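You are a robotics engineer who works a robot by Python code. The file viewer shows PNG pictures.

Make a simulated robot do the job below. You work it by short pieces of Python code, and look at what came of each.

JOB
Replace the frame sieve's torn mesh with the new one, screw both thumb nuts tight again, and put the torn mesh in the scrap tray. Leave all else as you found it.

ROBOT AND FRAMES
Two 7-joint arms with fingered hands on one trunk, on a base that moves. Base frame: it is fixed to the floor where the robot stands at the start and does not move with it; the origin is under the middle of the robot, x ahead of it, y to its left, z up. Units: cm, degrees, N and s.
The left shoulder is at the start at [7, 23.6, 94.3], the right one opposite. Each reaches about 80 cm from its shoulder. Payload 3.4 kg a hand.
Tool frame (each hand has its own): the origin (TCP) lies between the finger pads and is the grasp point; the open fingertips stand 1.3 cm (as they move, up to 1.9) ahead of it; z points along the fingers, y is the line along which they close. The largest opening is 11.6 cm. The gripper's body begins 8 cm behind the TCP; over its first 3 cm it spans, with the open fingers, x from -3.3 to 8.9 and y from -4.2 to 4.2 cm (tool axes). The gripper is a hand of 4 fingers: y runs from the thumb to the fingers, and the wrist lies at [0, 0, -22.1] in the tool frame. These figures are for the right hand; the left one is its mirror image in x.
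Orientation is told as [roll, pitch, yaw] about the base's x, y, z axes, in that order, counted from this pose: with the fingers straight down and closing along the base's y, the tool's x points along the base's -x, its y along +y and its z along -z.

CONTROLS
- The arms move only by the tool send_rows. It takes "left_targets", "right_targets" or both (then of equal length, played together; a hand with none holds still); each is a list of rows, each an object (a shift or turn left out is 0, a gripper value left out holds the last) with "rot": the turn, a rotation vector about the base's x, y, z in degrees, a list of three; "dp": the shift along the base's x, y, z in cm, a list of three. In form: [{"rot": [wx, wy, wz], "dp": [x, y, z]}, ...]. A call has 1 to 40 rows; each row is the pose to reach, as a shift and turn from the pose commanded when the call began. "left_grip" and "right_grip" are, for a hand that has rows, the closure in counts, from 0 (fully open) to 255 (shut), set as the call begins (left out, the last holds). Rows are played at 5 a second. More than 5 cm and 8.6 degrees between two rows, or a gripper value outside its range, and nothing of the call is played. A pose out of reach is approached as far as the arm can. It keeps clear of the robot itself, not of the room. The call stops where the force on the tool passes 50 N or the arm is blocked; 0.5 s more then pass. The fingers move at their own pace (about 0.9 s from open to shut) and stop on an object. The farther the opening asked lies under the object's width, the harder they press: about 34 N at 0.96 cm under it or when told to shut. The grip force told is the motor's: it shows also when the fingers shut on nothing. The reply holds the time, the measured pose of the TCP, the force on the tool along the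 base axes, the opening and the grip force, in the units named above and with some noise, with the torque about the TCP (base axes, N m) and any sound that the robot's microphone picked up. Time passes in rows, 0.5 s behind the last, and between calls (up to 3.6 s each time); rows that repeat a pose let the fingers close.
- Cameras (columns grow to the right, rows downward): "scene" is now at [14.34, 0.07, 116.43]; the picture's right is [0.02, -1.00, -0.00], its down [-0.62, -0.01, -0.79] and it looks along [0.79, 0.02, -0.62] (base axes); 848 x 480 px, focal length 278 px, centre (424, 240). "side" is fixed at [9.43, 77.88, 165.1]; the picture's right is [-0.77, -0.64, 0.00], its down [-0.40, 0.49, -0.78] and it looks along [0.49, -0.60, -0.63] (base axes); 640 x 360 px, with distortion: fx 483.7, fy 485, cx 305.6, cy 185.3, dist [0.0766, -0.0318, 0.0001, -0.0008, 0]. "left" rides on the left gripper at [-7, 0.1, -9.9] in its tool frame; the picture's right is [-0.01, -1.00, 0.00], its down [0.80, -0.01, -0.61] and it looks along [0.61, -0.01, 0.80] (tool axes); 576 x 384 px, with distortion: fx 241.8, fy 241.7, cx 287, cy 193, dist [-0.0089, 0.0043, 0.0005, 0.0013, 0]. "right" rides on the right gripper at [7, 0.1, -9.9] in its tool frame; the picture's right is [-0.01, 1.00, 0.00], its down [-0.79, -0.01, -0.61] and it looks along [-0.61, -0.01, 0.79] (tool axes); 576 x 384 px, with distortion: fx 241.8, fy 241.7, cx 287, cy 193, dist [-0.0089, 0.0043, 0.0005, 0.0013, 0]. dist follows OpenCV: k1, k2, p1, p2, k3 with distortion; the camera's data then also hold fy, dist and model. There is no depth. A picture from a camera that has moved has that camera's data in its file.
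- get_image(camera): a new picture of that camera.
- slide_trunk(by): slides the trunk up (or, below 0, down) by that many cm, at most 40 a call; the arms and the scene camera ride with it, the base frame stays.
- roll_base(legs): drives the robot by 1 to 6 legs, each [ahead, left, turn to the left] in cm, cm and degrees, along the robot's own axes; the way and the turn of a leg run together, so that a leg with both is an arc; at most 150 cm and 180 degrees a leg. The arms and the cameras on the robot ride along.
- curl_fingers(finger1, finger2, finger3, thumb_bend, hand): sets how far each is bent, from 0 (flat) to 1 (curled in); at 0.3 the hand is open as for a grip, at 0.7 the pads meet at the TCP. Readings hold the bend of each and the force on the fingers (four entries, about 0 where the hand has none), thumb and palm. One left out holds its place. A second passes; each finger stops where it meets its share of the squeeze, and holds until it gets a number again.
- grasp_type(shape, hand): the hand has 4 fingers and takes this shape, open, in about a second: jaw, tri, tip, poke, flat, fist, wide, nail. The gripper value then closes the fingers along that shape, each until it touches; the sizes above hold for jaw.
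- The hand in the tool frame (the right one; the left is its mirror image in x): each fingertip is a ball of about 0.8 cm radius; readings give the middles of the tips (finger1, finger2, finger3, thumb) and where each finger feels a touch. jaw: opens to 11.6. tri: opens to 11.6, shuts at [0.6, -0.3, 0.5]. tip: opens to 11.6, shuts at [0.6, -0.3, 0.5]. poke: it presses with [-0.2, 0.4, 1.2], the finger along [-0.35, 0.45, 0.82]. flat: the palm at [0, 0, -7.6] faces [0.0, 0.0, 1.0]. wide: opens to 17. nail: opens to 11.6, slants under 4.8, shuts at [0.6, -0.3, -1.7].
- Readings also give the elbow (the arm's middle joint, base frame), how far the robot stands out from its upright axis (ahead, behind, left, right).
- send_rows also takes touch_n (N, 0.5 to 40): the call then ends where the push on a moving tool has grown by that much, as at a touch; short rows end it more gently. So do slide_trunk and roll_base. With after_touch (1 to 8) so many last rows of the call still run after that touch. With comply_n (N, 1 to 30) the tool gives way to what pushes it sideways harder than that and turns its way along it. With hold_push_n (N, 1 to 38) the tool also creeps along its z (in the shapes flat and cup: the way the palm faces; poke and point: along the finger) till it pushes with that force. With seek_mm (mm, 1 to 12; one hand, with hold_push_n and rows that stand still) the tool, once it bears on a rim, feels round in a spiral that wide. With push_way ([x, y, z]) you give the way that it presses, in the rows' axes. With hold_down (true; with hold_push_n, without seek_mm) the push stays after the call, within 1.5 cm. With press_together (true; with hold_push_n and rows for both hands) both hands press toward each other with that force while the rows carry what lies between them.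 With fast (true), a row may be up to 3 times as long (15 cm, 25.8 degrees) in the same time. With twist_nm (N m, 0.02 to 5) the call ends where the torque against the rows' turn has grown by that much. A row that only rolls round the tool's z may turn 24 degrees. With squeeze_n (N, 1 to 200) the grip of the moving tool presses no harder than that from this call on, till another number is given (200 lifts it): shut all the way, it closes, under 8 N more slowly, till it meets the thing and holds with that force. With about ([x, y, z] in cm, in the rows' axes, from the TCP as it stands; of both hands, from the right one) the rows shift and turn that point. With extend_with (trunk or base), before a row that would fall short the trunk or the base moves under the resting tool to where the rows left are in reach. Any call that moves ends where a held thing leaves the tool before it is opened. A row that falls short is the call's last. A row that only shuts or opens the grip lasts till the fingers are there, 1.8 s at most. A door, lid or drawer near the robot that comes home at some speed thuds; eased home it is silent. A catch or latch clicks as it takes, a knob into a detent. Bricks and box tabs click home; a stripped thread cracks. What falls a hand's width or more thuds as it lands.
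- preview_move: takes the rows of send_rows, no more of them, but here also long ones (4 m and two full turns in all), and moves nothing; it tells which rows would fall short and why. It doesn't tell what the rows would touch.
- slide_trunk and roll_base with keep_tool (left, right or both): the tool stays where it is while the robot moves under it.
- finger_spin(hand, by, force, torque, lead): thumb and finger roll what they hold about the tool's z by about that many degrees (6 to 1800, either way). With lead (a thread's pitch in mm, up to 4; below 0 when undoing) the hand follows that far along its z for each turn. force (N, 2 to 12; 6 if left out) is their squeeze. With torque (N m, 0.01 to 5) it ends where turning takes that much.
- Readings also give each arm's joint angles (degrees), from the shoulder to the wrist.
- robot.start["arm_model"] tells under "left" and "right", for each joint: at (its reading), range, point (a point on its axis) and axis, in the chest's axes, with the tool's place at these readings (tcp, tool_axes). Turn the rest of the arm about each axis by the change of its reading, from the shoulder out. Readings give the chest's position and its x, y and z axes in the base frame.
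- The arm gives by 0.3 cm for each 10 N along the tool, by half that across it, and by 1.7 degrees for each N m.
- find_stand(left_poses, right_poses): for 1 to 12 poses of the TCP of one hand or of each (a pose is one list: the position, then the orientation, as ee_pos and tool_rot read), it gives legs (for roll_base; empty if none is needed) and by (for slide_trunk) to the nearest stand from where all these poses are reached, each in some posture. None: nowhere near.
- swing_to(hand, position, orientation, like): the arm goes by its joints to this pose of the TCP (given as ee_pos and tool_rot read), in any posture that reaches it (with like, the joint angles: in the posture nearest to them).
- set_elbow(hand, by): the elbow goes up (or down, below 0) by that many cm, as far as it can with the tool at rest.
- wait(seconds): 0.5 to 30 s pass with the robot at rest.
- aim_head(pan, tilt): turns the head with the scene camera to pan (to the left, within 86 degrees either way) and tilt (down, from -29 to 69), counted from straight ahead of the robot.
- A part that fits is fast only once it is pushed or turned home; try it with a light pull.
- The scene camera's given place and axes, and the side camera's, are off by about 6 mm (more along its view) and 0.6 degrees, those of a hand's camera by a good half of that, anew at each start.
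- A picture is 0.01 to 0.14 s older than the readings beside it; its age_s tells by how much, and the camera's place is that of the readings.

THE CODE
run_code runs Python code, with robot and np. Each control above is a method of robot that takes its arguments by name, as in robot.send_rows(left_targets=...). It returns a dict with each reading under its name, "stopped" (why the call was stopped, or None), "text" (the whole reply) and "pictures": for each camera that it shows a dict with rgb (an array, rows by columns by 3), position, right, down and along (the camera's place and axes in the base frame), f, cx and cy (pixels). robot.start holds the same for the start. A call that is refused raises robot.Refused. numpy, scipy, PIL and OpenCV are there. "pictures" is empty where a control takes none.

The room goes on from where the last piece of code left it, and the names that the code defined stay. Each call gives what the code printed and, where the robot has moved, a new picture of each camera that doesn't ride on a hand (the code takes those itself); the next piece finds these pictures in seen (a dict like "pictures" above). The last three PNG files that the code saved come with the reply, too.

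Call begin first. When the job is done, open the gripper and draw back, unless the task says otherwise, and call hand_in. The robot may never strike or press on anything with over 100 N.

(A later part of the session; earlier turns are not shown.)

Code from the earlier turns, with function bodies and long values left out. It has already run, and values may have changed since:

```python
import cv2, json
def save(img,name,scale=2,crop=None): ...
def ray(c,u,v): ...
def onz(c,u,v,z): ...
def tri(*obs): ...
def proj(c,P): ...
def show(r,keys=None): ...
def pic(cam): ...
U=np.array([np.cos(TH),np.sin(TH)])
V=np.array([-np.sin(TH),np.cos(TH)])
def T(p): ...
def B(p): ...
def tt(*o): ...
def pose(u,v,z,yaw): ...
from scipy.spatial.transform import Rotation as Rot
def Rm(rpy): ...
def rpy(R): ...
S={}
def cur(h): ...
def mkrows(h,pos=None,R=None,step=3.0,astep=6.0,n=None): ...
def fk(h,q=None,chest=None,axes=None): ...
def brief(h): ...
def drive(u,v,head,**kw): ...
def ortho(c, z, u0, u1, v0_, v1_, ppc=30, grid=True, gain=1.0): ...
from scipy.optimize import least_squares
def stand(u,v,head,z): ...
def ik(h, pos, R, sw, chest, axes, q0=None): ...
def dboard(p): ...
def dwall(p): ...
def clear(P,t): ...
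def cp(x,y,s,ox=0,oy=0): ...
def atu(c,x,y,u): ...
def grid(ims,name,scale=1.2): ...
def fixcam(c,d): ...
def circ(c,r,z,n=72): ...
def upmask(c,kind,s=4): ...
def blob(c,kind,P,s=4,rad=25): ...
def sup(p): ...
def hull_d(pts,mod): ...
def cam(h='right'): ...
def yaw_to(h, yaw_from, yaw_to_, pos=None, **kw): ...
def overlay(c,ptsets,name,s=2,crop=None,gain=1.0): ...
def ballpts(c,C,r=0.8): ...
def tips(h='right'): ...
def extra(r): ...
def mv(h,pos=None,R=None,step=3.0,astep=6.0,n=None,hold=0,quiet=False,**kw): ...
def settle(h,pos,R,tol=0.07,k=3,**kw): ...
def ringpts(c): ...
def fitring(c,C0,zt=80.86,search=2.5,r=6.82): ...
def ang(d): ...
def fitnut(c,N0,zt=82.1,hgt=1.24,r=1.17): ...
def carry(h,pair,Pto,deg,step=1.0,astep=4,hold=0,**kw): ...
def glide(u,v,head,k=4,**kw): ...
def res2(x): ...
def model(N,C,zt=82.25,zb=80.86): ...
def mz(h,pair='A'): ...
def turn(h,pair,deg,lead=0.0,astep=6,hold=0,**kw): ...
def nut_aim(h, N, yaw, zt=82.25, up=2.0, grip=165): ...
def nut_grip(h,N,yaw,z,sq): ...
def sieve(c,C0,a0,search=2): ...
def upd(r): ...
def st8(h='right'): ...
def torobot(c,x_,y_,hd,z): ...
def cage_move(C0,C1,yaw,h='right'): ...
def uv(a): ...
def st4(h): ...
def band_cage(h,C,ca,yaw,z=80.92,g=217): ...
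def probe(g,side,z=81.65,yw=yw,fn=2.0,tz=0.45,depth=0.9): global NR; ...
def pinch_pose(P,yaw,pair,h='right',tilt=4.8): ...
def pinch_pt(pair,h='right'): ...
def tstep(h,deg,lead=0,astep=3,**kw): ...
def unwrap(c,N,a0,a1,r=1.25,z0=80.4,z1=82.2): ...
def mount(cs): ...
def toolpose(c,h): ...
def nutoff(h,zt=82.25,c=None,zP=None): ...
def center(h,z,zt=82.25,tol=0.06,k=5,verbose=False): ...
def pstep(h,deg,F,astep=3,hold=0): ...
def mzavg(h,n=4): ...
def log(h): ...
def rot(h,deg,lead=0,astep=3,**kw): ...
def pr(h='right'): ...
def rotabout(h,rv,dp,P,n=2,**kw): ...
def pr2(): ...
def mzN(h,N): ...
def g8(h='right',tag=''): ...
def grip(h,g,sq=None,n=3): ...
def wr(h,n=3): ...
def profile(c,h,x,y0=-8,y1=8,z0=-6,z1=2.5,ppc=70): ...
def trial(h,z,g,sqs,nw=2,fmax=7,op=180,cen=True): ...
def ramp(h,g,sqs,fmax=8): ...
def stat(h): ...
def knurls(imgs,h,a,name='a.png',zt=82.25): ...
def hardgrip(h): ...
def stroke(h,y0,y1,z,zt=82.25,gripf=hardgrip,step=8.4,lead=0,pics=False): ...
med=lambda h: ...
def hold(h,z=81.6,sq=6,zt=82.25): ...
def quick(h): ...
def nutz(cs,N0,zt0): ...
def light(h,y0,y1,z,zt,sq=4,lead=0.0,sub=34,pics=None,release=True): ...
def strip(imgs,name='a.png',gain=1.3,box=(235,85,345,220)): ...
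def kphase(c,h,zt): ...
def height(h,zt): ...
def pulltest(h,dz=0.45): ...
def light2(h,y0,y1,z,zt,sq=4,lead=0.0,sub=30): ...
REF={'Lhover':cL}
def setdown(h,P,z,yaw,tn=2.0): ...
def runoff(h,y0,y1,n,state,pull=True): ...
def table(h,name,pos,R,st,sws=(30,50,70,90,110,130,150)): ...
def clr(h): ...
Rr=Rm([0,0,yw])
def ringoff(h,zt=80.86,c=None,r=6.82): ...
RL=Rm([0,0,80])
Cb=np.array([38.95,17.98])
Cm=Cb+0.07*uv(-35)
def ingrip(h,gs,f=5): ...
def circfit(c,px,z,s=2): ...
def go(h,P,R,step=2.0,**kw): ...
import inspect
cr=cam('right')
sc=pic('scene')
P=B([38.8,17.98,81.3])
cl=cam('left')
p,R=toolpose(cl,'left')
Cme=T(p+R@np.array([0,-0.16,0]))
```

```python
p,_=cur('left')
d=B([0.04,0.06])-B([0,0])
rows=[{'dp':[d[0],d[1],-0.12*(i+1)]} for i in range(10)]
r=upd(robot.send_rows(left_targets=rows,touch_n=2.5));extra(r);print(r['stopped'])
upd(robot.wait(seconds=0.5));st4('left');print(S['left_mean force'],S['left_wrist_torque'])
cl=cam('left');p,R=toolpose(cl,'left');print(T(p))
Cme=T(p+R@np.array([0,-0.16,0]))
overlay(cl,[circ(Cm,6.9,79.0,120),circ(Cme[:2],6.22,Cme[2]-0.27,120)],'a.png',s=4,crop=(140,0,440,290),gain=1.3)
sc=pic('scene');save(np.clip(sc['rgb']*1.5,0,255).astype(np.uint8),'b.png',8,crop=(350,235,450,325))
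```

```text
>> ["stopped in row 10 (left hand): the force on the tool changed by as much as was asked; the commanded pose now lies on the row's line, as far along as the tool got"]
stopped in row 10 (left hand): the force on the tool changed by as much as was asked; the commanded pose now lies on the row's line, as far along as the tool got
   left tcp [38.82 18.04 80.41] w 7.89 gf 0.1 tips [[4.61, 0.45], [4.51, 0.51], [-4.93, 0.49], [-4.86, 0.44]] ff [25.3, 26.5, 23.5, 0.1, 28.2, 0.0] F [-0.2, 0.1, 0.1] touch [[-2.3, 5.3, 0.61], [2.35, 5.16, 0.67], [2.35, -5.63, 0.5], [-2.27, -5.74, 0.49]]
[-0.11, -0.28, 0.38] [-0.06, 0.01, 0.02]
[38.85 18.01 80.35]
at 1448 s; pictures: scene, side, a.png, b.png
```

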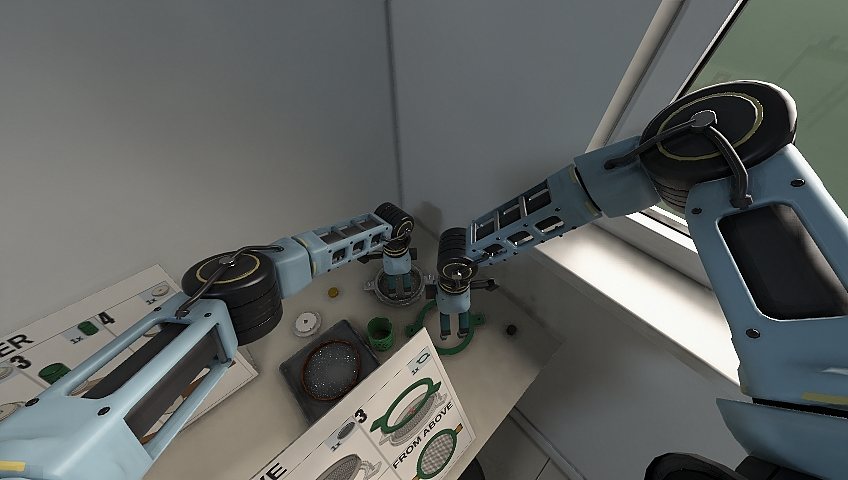

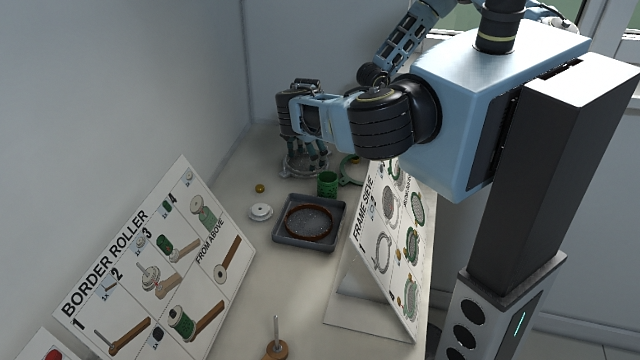

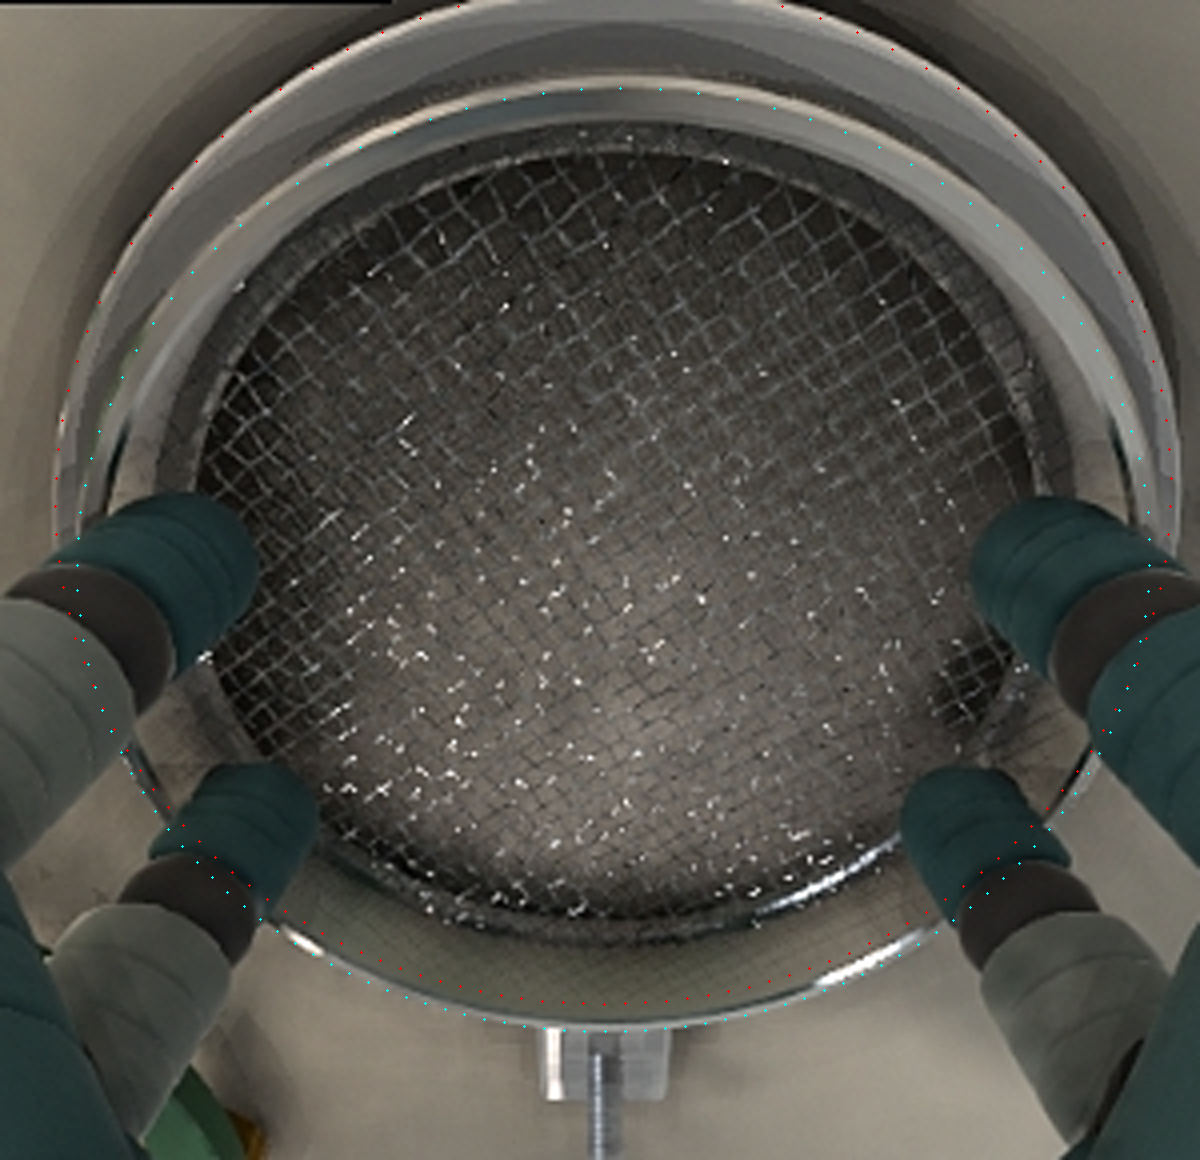

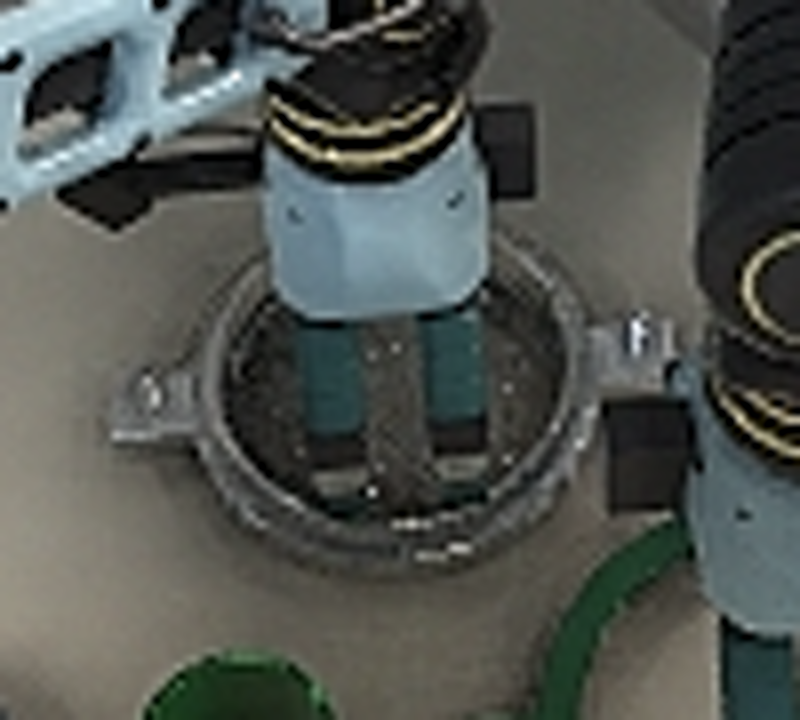

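```python
grip('left',90,n=3);st4('left')
grip('left',120,n=3);st4('left')
p,_=cur('left')
mv('left',p+[0,0,2.0],RL,step=0.5,quiet=True,touch_n=3);c1=cam('left')
mv('left',p+[0,0,7.0],RL,step=1.5,quiet=True,hold=1);c2=cam('left')
overlay(c1,[circ(Cm,6.9,79.0,120),circ(Cm,6.22,80.13,120)],'a.png',s=4,crop=(140,0,440,290),gain=1.3)
overlay(c2,[circ(Cm,6.9,79.0,60),circ(Cm,6.22,80.13,60)],'b.png',s=5,crop=(180,0,400,200),gain=1.3)
sc=pic('scene');save(np.clip(sc['rgb']*1.5,0,255).astype(np.uint8),'c.png',8,crop=(350,235,450,325))
```

```text
left tcp [38.81 18.05 80.41] w 7.35 gf 0.0 tips [[4.48, 0.45], [4.52, 0.47], [-4.49, 0.48], [-4.52, 0.49]] ff [0.0, 0.2, 0.0, 0.0, 0.0, 0.0] F [1.7, -0.4, 0.7] touch None
   left tcp [38.81 18.05 80.4 ] w 6.06 gf 0.1 tips [[3.81, 0.5], [3.9, 0.36], [-3.98, 0.54], [-3.76, 0.46]] ff [0.0, 0.0, 0.0, 0.1, 0.0, 0.0] F [0.1, 0.6, -0.6] touch None
at 1453 s; pictures: scene, side, a.png, b.png, c.png
```

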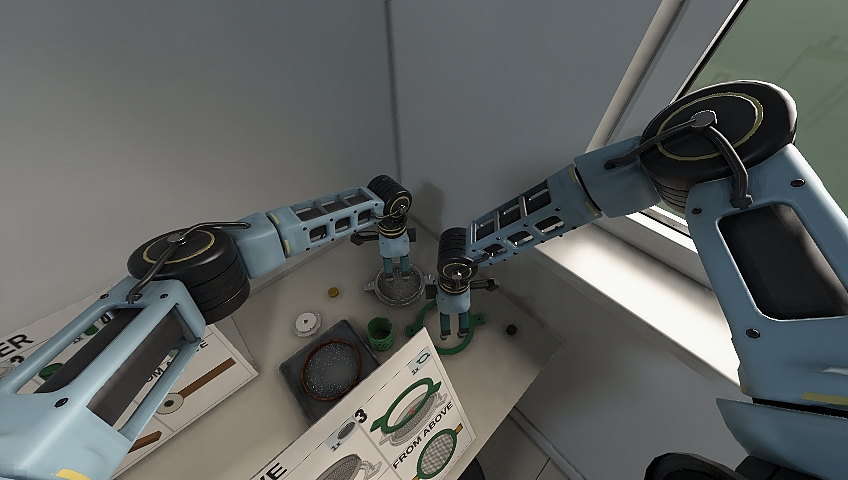

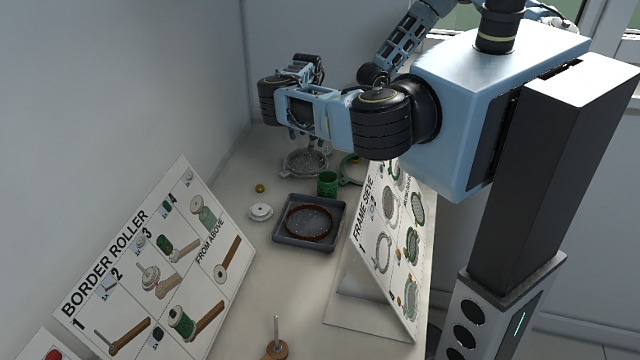

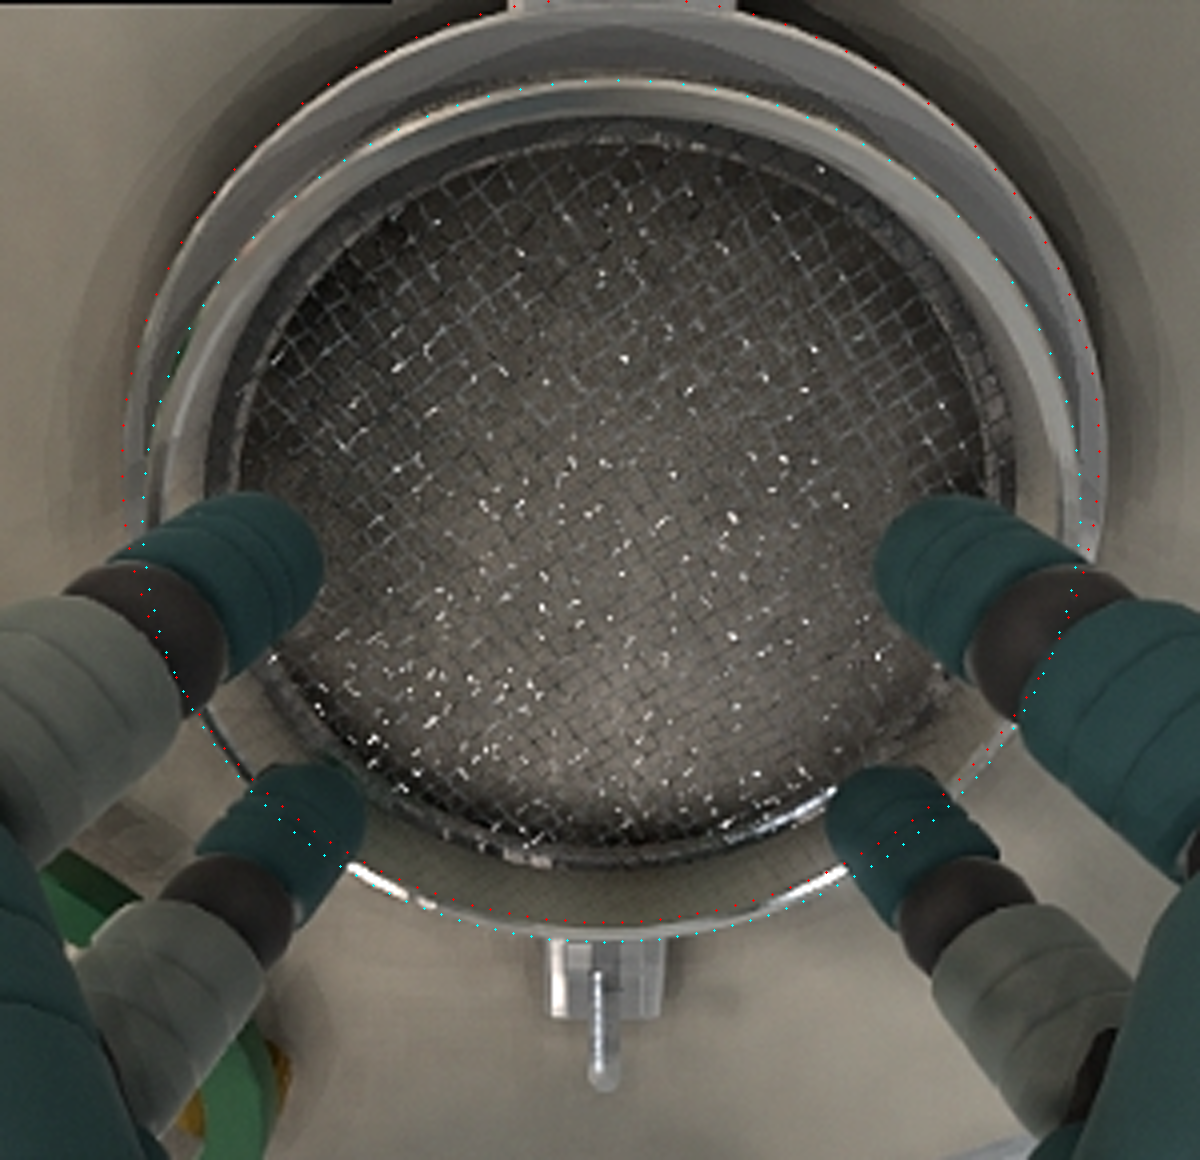

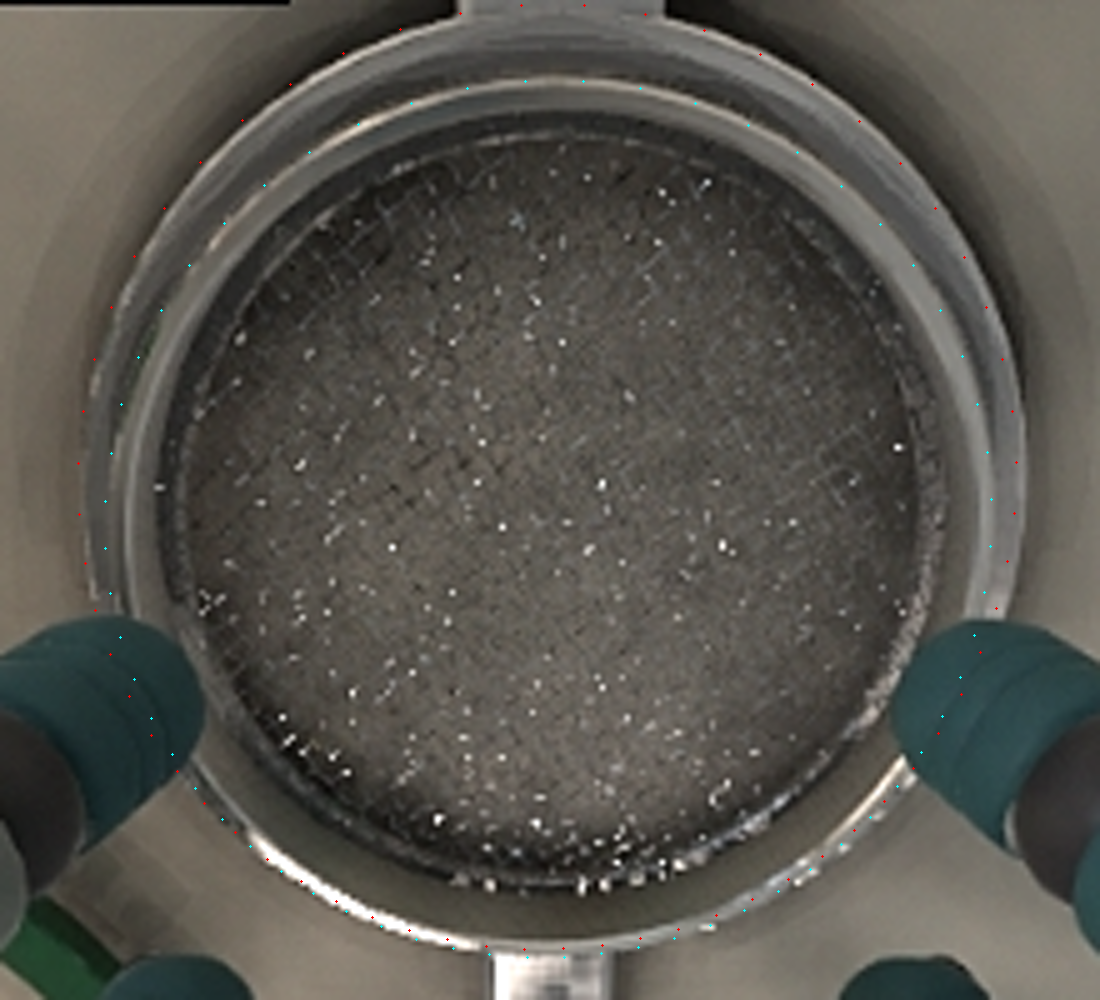

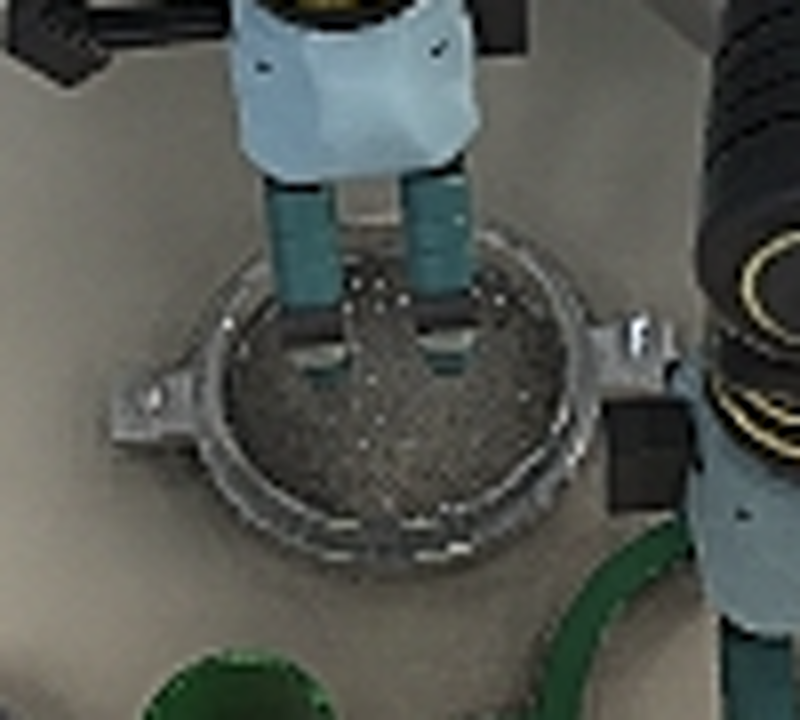

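```python
REF['mesh_seated']=(c1,c2)
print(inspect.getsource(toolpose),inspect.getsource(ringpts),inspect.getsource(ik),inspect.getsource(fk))
print(robot.start['arm_model']['right'])
views=[cam('right')]
go('right',[20.5,16.5,89],Rr,step=1.5,hold=1);views.append(cam('right'));clr('right')
for i,c in enumerate(views): save(np.clip(c['rgb']*1.3,0,255).astype(np.uint8),'ab'[i]+'.png',3,crop=(120,0,460,260))
```

```text
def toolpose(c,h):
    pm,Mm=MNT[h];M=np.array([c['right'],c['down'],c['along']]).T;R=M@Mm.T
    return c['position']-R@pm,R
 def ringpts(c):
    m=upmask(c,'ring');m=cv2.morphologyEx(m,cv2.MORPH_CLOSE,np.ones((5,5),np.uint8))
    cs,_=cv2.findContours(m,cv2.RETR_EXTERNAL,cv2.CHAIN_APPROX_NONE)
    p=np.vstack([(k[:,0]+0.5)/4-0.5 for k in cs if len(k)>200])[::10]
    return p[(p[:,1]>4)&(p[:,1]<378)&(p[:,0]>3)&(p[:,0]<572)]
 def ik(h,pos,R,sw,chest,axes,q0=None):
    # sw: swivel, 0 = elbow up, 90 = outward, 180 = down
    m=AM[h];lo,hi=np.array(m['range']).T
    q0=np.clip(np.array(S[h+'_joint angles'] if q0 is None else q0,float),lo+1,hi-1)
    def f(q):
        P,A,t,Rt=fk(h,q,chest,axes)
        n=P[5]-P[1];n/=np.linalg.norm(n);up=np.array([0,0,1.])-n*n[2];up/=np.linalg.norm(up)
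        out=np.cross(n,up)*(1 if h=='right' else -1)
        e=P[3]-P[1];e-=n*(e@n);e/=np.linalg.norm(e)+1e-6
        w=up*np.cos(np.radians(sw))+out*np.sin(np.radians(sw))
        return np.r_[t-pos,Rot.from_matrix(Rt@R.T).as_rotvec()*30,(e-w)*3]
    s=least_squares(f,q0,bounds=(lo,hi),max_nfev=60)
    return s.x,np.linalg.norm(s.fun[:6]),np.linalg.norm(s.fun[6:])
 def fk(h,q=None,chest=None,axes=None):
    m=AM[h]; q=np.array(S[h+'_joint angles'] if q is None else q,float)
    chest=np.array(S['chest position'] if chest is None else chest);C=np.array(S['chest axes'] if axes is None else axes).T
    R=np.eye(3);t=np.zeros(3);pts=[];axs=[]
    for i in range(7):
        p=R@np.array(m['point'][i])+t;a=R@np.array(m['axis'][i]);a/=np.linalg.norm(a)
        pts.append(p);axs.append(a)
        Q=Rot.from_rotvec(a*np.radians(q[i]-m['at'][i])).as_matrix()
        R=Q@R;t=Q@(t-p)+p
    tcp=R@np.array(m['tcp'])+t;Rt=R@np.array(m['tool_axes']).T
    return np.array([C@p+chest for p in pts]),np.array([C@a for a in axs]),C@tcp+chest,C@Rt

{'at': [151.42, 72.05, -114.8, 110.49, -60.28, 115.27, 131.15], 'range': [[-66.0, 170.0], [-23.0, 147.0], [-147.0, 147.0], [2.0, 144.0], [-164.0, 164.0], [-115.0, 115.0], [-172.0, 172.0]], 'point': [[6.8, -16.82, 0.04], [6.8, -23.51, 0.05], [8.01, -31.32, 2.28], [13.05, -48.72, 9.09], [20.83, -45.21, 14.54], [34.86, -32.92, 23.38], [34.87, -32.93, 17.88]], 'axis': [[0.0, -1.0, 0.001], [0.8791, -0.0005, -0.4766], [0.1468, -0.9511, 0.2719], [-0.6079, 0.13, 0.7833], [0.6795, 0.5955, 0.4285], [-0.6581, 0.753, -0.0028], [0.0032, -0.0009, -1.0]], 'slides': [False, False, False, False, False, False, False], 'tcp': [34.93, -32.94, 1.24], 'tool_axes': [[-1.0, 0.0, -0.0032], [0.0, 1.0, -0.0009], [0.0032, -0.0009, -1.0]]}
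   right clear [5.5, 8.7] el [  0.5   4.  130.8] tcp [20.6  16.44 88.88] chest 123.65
at 1454 s; pictures: scene, side, a.png, b.png
```

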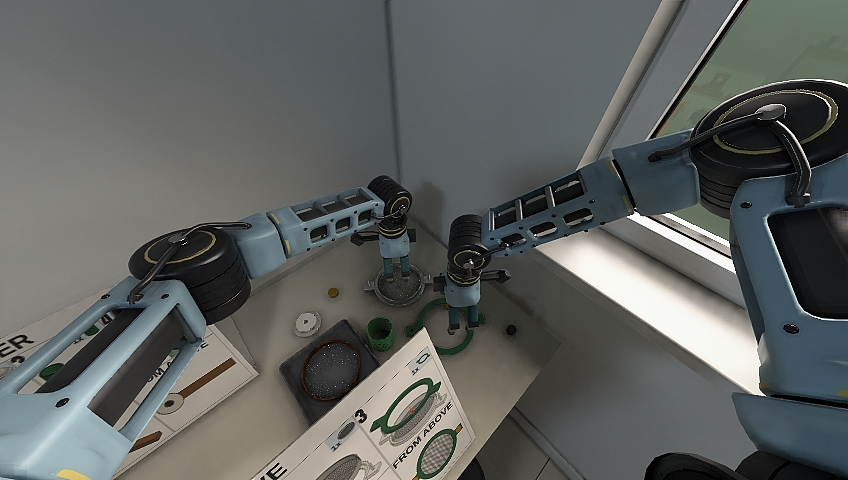

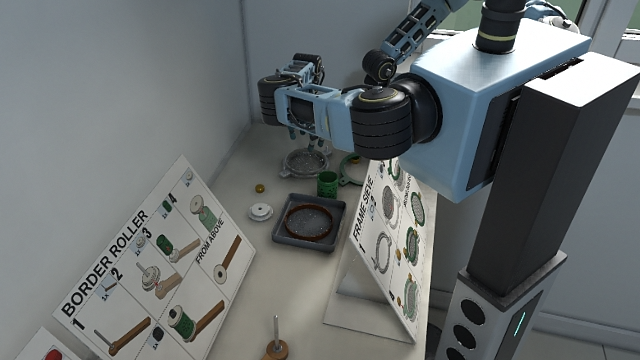

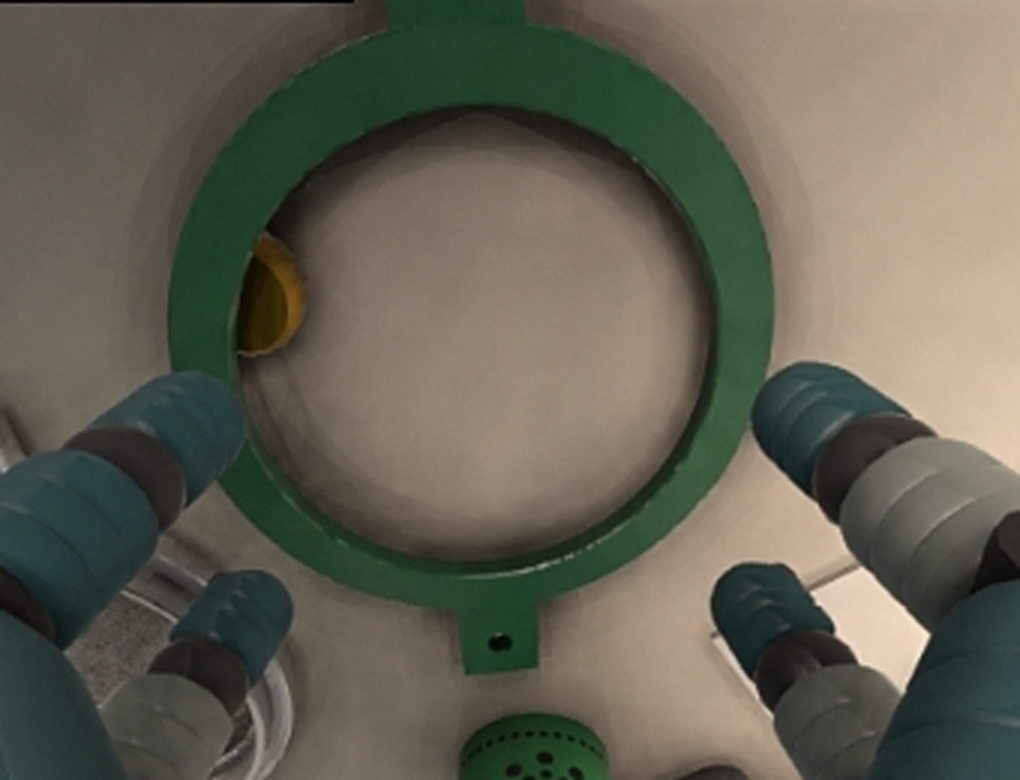

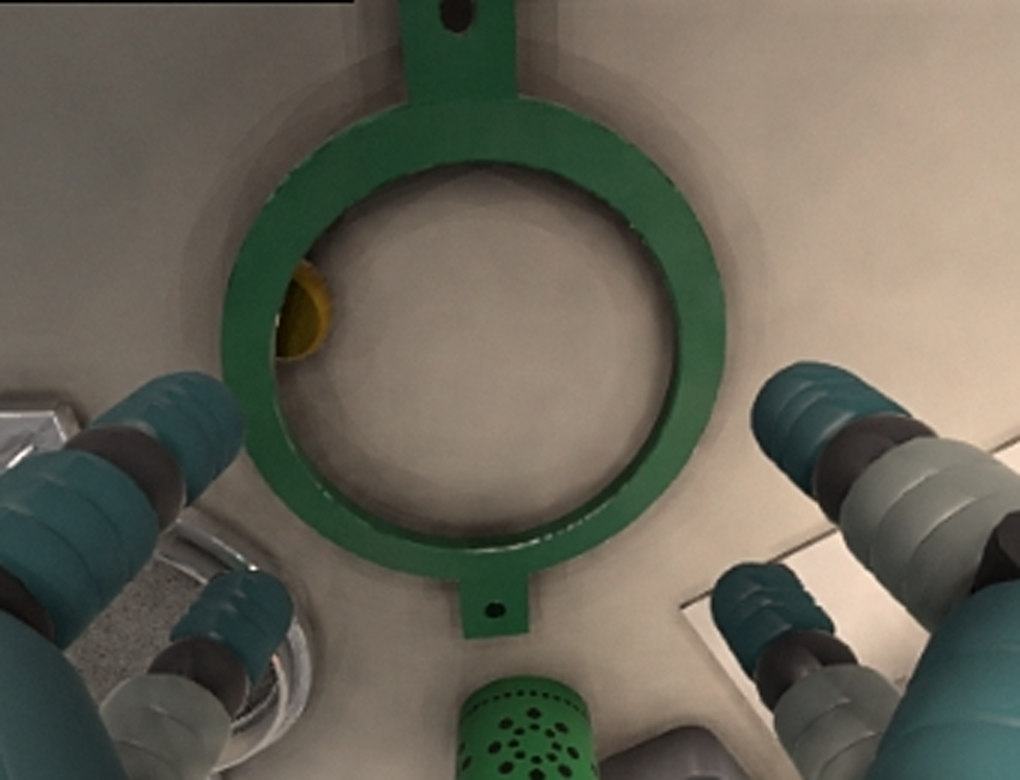

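```python
brief('right');brief('left')
x_,y_,hd=S['robot x, y, heading'];st=(*T([x_,y_]),hd,S['chest position'][2]);print(st)
for nm,P,yaw in[('pick-10',[21.3,17.5,79.6],-10),('pick170',[21.3,17.5,79.6],170),('put-10',[39,17.9,81],-10),('put170',[39,17.9,81],170),('put80',[39,17.9,81],80)]:
    ch,ax=stand(*st)
    for sw in(30,50,70):
        q,e,es=ik('right',B(P),Rm([0,0,yaw]),sw,ch,ax);Pj,A,t,_=fk('right',q,ch,ax)
        print(nm,sw,q.round(0),round(e,2),round(es,2),clear(Pj,t),'d',round(np.linalg.norm(Pj[5]-Pj[1]),1),T(Pj[3]).round(0))
```

```text
right stop: None | T [20.6  16.44 88.88] B [67.72, -20.99, 88.88] rot [0.1, -0.2, 79.8] F [0.3, 0.7, -0.7] M [0.01, -0.02, -0.01] w 7.68 ff 0.1
   q [110.4, 23.2, -135.6, 110.3, -82.5, 49.3, 74.4] sh [-13.92  26.29 123.67] el [  0.54   4.   130.76] wr [ 20.41  16.53 111.32] t 1454.3
left stop: None | T [38.8  18.09 87.28] B [83.52, -11.81, 87.28] rot [-0.2, 0.3, 79.9] F [0.0, -0.8, 0.2] M [0.03, -0.01, 0.01] w 6.07 ff 0.0
   q [75.6, 6.8, -94.0, 58.4, -99.7, 77.2, 55.4] sh [ 14.76  63.8  123.64] el [ 36.12  47.97 116.57] wr [ 38.67  18.39 109.67] t 1454.3
(np.float64(-5.313220948094078), np.float64(49.06221135616223), -12.4, 123.65)
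pick-10 30 [ 101.    7. -147.   97.  -80.   34.  166.] 0.03 0.53 (np.float64(5.1), np.float64(7.3)) d 42.7 [  6.   8. 127.]
pick-10 50 [  96.   13. -140.   97.  -88.   41.  167.] 0.0 0.0 (np.float64(4.9), np.float64(7.3)) d 42.6 [  5.   6. 125.]
pick-10 70 [  84.   24. -124.   97. -101.   55.  166.] 0.0 0.0 (np.float64(5.1), np.float64(7.3)) d 42.6 [  1.   4. 120.]
pick170 30 [ 101.    7. -147.   97.  -80.   34.  -14.] 0.03 0.53 (np.float64(5.1), np.float64(7.3)) d 42.7 [  6.   8. 127.]
pick170 50 [  96.   13. -140.   97.  -88.   41.  -13.] 0.0 0.0 (np.float64(4.9), np.float64(7.3)) d 42.7 [  5.   6. 125.]
pick170 70 [  84.   24. -124.   97. -101.   55.  -14.] 0.0 0.0 (np.float64(5.1), np.float64(7.3)) d 42.7 [  1.   4. 120.]
put-10 30 [  79.  -20. -147.   26.  -43.   60.  125.] 0.07 0.46 (np.float64(12.8), np.float64(7.3)) d 57.5 [ 12.  20. 117.]
put-10 50 [  77.  -18. -137.   24.  -54.   62.  126.] 0.0 0.0 (np.float64(12.5), np.float64(7.1)) d 57.6 [ 11.  20. 116.]
put-10 70 [  73.  -15. -118.   24.  -75.   66.  128.] 0.0 0.0 (np.float64(11.9), np.float64(6.9)) d 57.6 [ 11.  19. 115.]
put170 30 [  79.  -20. -147.   25.  -43.   60.  -55.] 0.08 0.46 (np.float64(12.8), np.float64(7.3)) d 57.6 [ 12.  20. 117.]
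put170 50 [  77.  -18. -137.   24.  -54.   62.  -54.] 0.0 0.0 (np.float64(12.5), np.float64(7.0)) d 57.6 [ 11.  20. 116.]
put170 70 [  73.  -16. -118.   24.  -75.   66.  -52.] 0.0 0.0 (np.float64(11.9), np.float64(6.9)) d 57.6 [ 11.  19. 115.]
put80 30 [  79.  -20. -147.   25.  -43.   60.   35.] 0.07 0.46 (np.float64(12.8), np.float64(7.3)) d 57.6 [ 12.  20. 117.]
put80 50 [  77.  -18. -137.   24.  -54.   62.   36.] 0.0 0.0 (np.float64(12.5), np.float64(7.0)) d 57.6 [ 11.  20. 116.]
put80 70 [  73.  -15. -118.   24.  -75.   66.   38.] 0.0 0.0 (np.float64(11.9), np.float64(6.9)) d 57.6 [ 11.  19. 115.]
at 1454 s; pictures: none, as the robot has not moved
```

```python
go('left',[46,32,92],RL,step=2.5,hold=1);clr('left')
go('right',[22,18,88],Rr,step=1.5);clr('right')
mv('right',B([22,18,88]),Rm([0,0,125]),astep=8,hold=1,quiet=True,right_grip=140);views.append(cam('right'));clr('right')
mv('right',B([22,17.5,87]),Rm([0,0,170]),astep=8,hold=1,quiet=True);views.append(cam('right'));clr('right')
for i,c in enumerate(views[2:]): save(np.clip(c['rgb']*1.3,0,255).astype(np.uint8),'ab'[i]+'.png',3,crop=(120,0,460,260))
```

```text
left clear [29.2, 11.8] el [ 41.9  62.2 119.3] tcp [46.03 32.34 91.98] chest 123.53
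   right clear [6.1, 7.6] el [  2.1   4.6 129. ] tcp [21.98 18.17 88.26] chest 123.51
   right clear [5.2, 7.7] el [  1.    3.7 127.2] tcp [21.97 17.9  87.65] chest 123.41
   right clear [5.1, 8.1] el [  1.    3.6 126.7] tcp [22.06 17.47 87.12] chest 123.57
at 1461 s; pictures: scene, side, a.png, b.png
```

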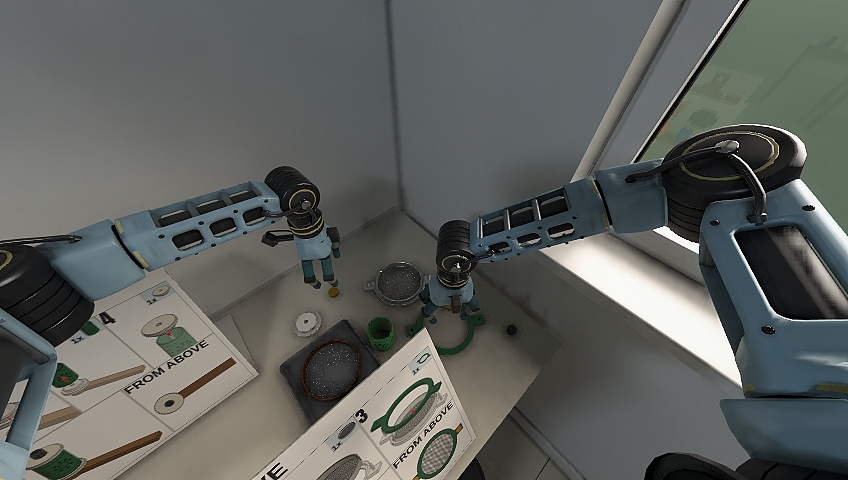

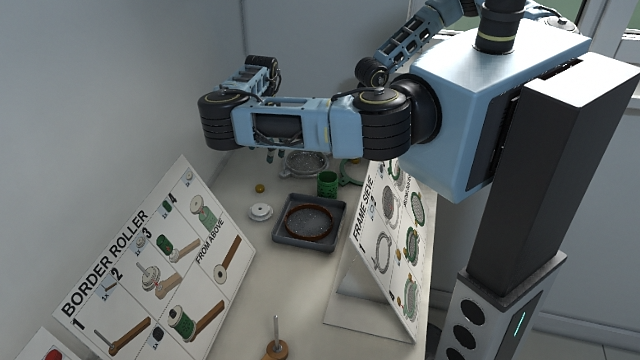

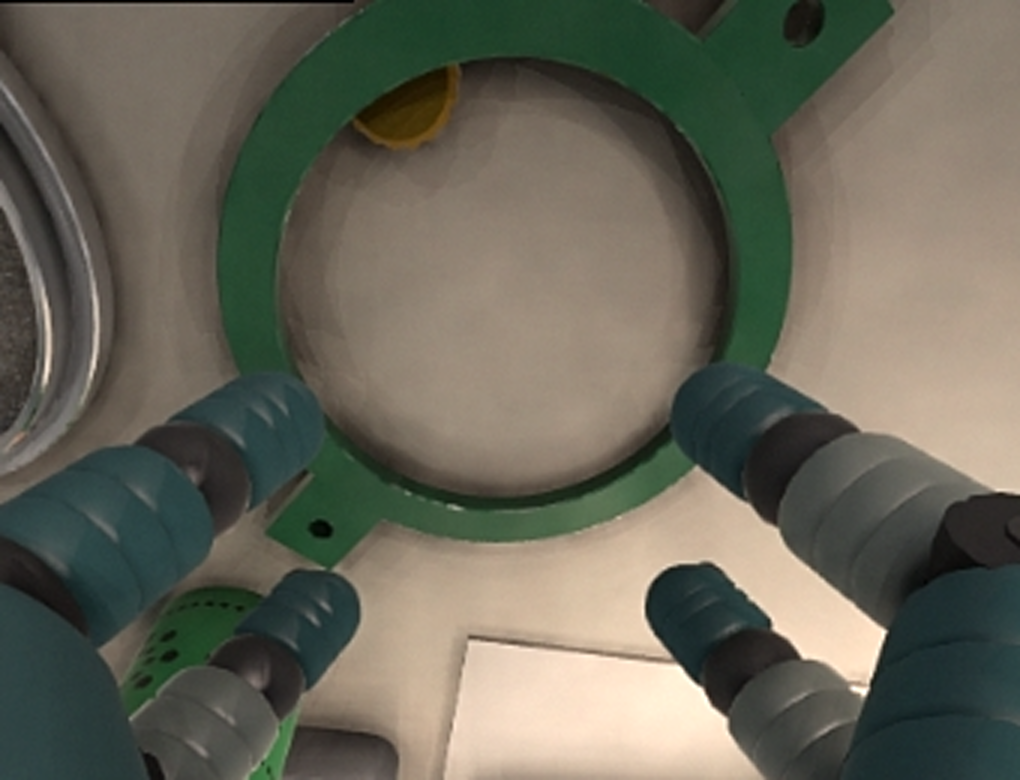

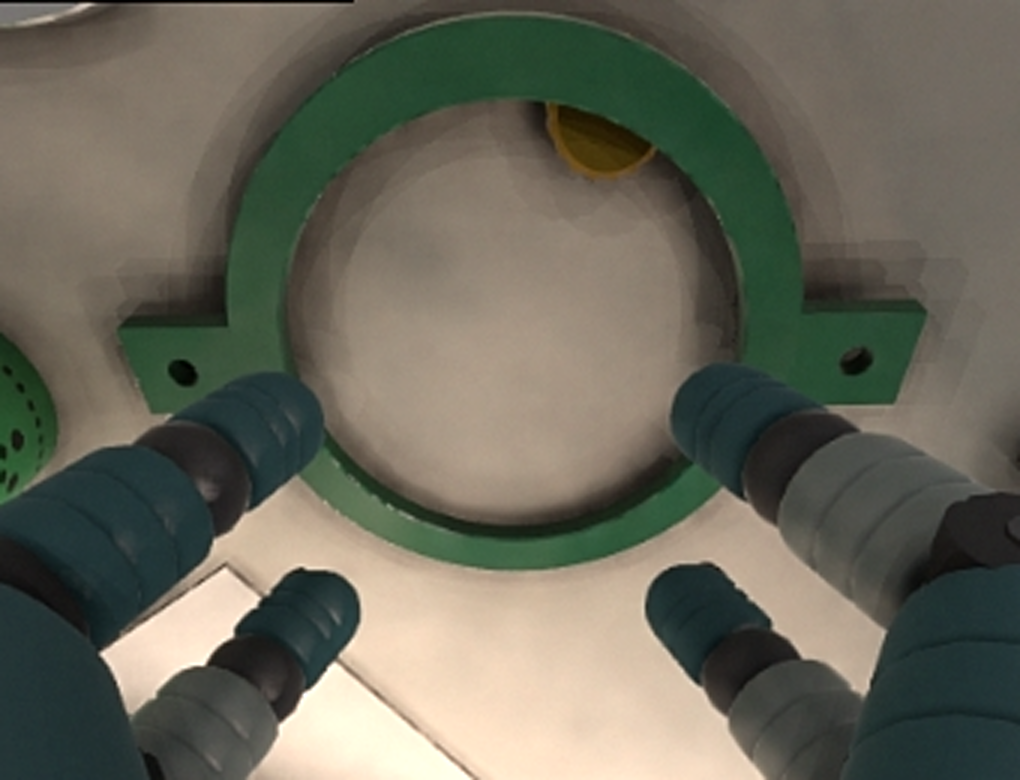

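```python
from scipy.spatial import ConvexHull
def sdconv(q,P):
    eq=ConvexHull(P).equations
    return (q@eq[:,:2].T+eq[:,2]).max(1)
def edgepts(c,step=8):
    m=upmask(c,'ring');m=cv2.morphologyEx(m,cv2.MORPH_CLOSE,np.ones((7,7),np.uint8));m=cv2.morphologyEx(m,cv2.MORPH_OPEN,np.ones((5,5),np.uint8))
    a=cv2.GaussianBlur(cv2.resize(np.ascontiguousarray(c['rgb']),None,fx=4,fy=4,interpolation=cv2.INTER_CUBIC).astype(float),(0,0),2)
    fing=((a[...,2]>1.08*a[...,0])&(a[...,2]>0.85*a[...,1])).astype(np.uint8)
    fing=cv2.morphologyEx(fing,cv2.MORPH_OPEN,np.ones((13,13),np.uint8));fing=cv2.dilate(fing,np.ones((21,21),np.uint8))
    cs,_=cv2.findContours(m,cv2.RETR_LIST,cv2.CHAIN_APPROX_NONE)
    p=np.vstack([k[:,0] for k in cs if len(k)>250])[::step];p=p[fing[p[:,1],p[:,0]]==0];p=(p+0.5)/4-0.5
    return p[(p[:,1]>4)&(p[:,1]<378)&(p[:,0]>3)&(p[:,0]<572)]
SH=np.array([6.82,5.42,0.73,1.1,9.6,0.0,0.5])  # Ro, ri, h, lug half width, lug length, lug top below ring top, lug thickness
def ringparts(pos,R,sh=None):
    # origin: centre of the top face; x along the lugs; z up
    Ro,ri,h,w,L,t0,th=SH if sh is None else sh
    a=np.linspace(0,2*np.pi,96,endpoint=False);e=np.stack([np.cos(a),np.sin(a),0*a],1)
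    f=lambda X:np.array(X)@R.T+pos
    lug=lambda s:f([[s*x,y,z] for x in(6.3,L) for y in(-w,w) for z in(-t0,-t0-th)])
    return f(np.vstack([e*Ro,e*Ro-[0,0,h]])),f(e*ri),f(e*ri-[0,0,h]),lug(1),lug(-1)
def ringsd(c,q,pos,R,sh=None):
    d=[sdconv(q,proj(c,P)) for P in ringparts(pos,R,sh)]
    return np.minimum(np.maximum(d[0],-np.maximum(d[1],d[2])),np.minimum(d[3],d[4]))
def x2pose(x):  # u,v,z,tilt about u,tilt about v,lug angle (table frame)
    Rt=Rot.from_euler('z',-25,degrees=True) if False else Rot.from_matrix(np.array([[U[0],V[0],0],[U[1],V[1],0],[0,0,1]]))
    return B(x[:3]),(Rt*Rot.from_rotvec([x[3],x[4],0],degrees=True)*Rot.from_euler('z',x[5],degrees=True)).as_matrix()
def fitring6(cs,x0,shape=False,win=12,verbose=True,free=None):
    qs=[edgepts(c) for c in cs];x=np.r_[x0,SH] if shape else np.array(x0,float)
    idx=np.arange(len(x)) if free is None else np.array(free)
    for w_,fs in((win,2),(4,0.7),(2,0.4)):
        q2=[q[np.abs(ringsd(c,q,*x2pose(x),x[6:] if shape else None))<w_] for c,q in zip(cs,qs)]
        def f(y):
            z=x.copy();z[idx]=y;return np.concatenate([ringsd(c,q,*x2pose(z),z[6:] if shape else None) for c,q in zip(cs,q2)])
        s=least_squares(f,x[idx],loss='cauchy',f_scale=fs,x_scale=np.r_[1,1,1,10,10,10,np.ones(7)][idx]);x[idx]=s.x
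    if verbose: print('fit',x.round(2),'n',len(s.fun),'rms',round(float(np.sqrt(np.mean(s.fun**2))),2))
    return x
def ringov(c,x,name,crop=(100,0,480,300),s=3):
    pos,R=x2pose(x);pp=ringparts(pos,R,x[6:] if len(x)>6 else None)
    return overlay(c,[pp[0],np.vstack(pp[1:3]),np.vstack(pp[3:]),np.array([[8.25,0,0],[-8.25,0,0]])@R.T+pos],name,s=s,crop=crop,gain=1.3)
x=fitring6(views,[21.3,17.5,79.5,-4.5,-3.5,55],shape=True)
ringov(views[3],x,'a.png');ringov(views[2],x,'b.png')
for c in views: fitring6([c],x[:6])
```

```text
fit [21.86 17.29 79.55 -5.82 -3.32 56.68  6.84  5.59  0.36  1.17  9.46 -0.22  0.68] n 1709 rms 0.77
fit [21.8  17.16 79.43 -3.9  -4.67 56.85] n 313 rms 0.78
fit [21.86 17.27 79.46 -3.89 -4.25 57.17] n 303 rms 0.79
fit [21.83 17.25 79.61 -4.58 -3.45 55.24] n 259 rms 0.66
fit [21.94 17.23 79.76 -1.91  0.24 56.31] n 326 rms 0.88
at 1461 s; pictures: a.png, b.png
```

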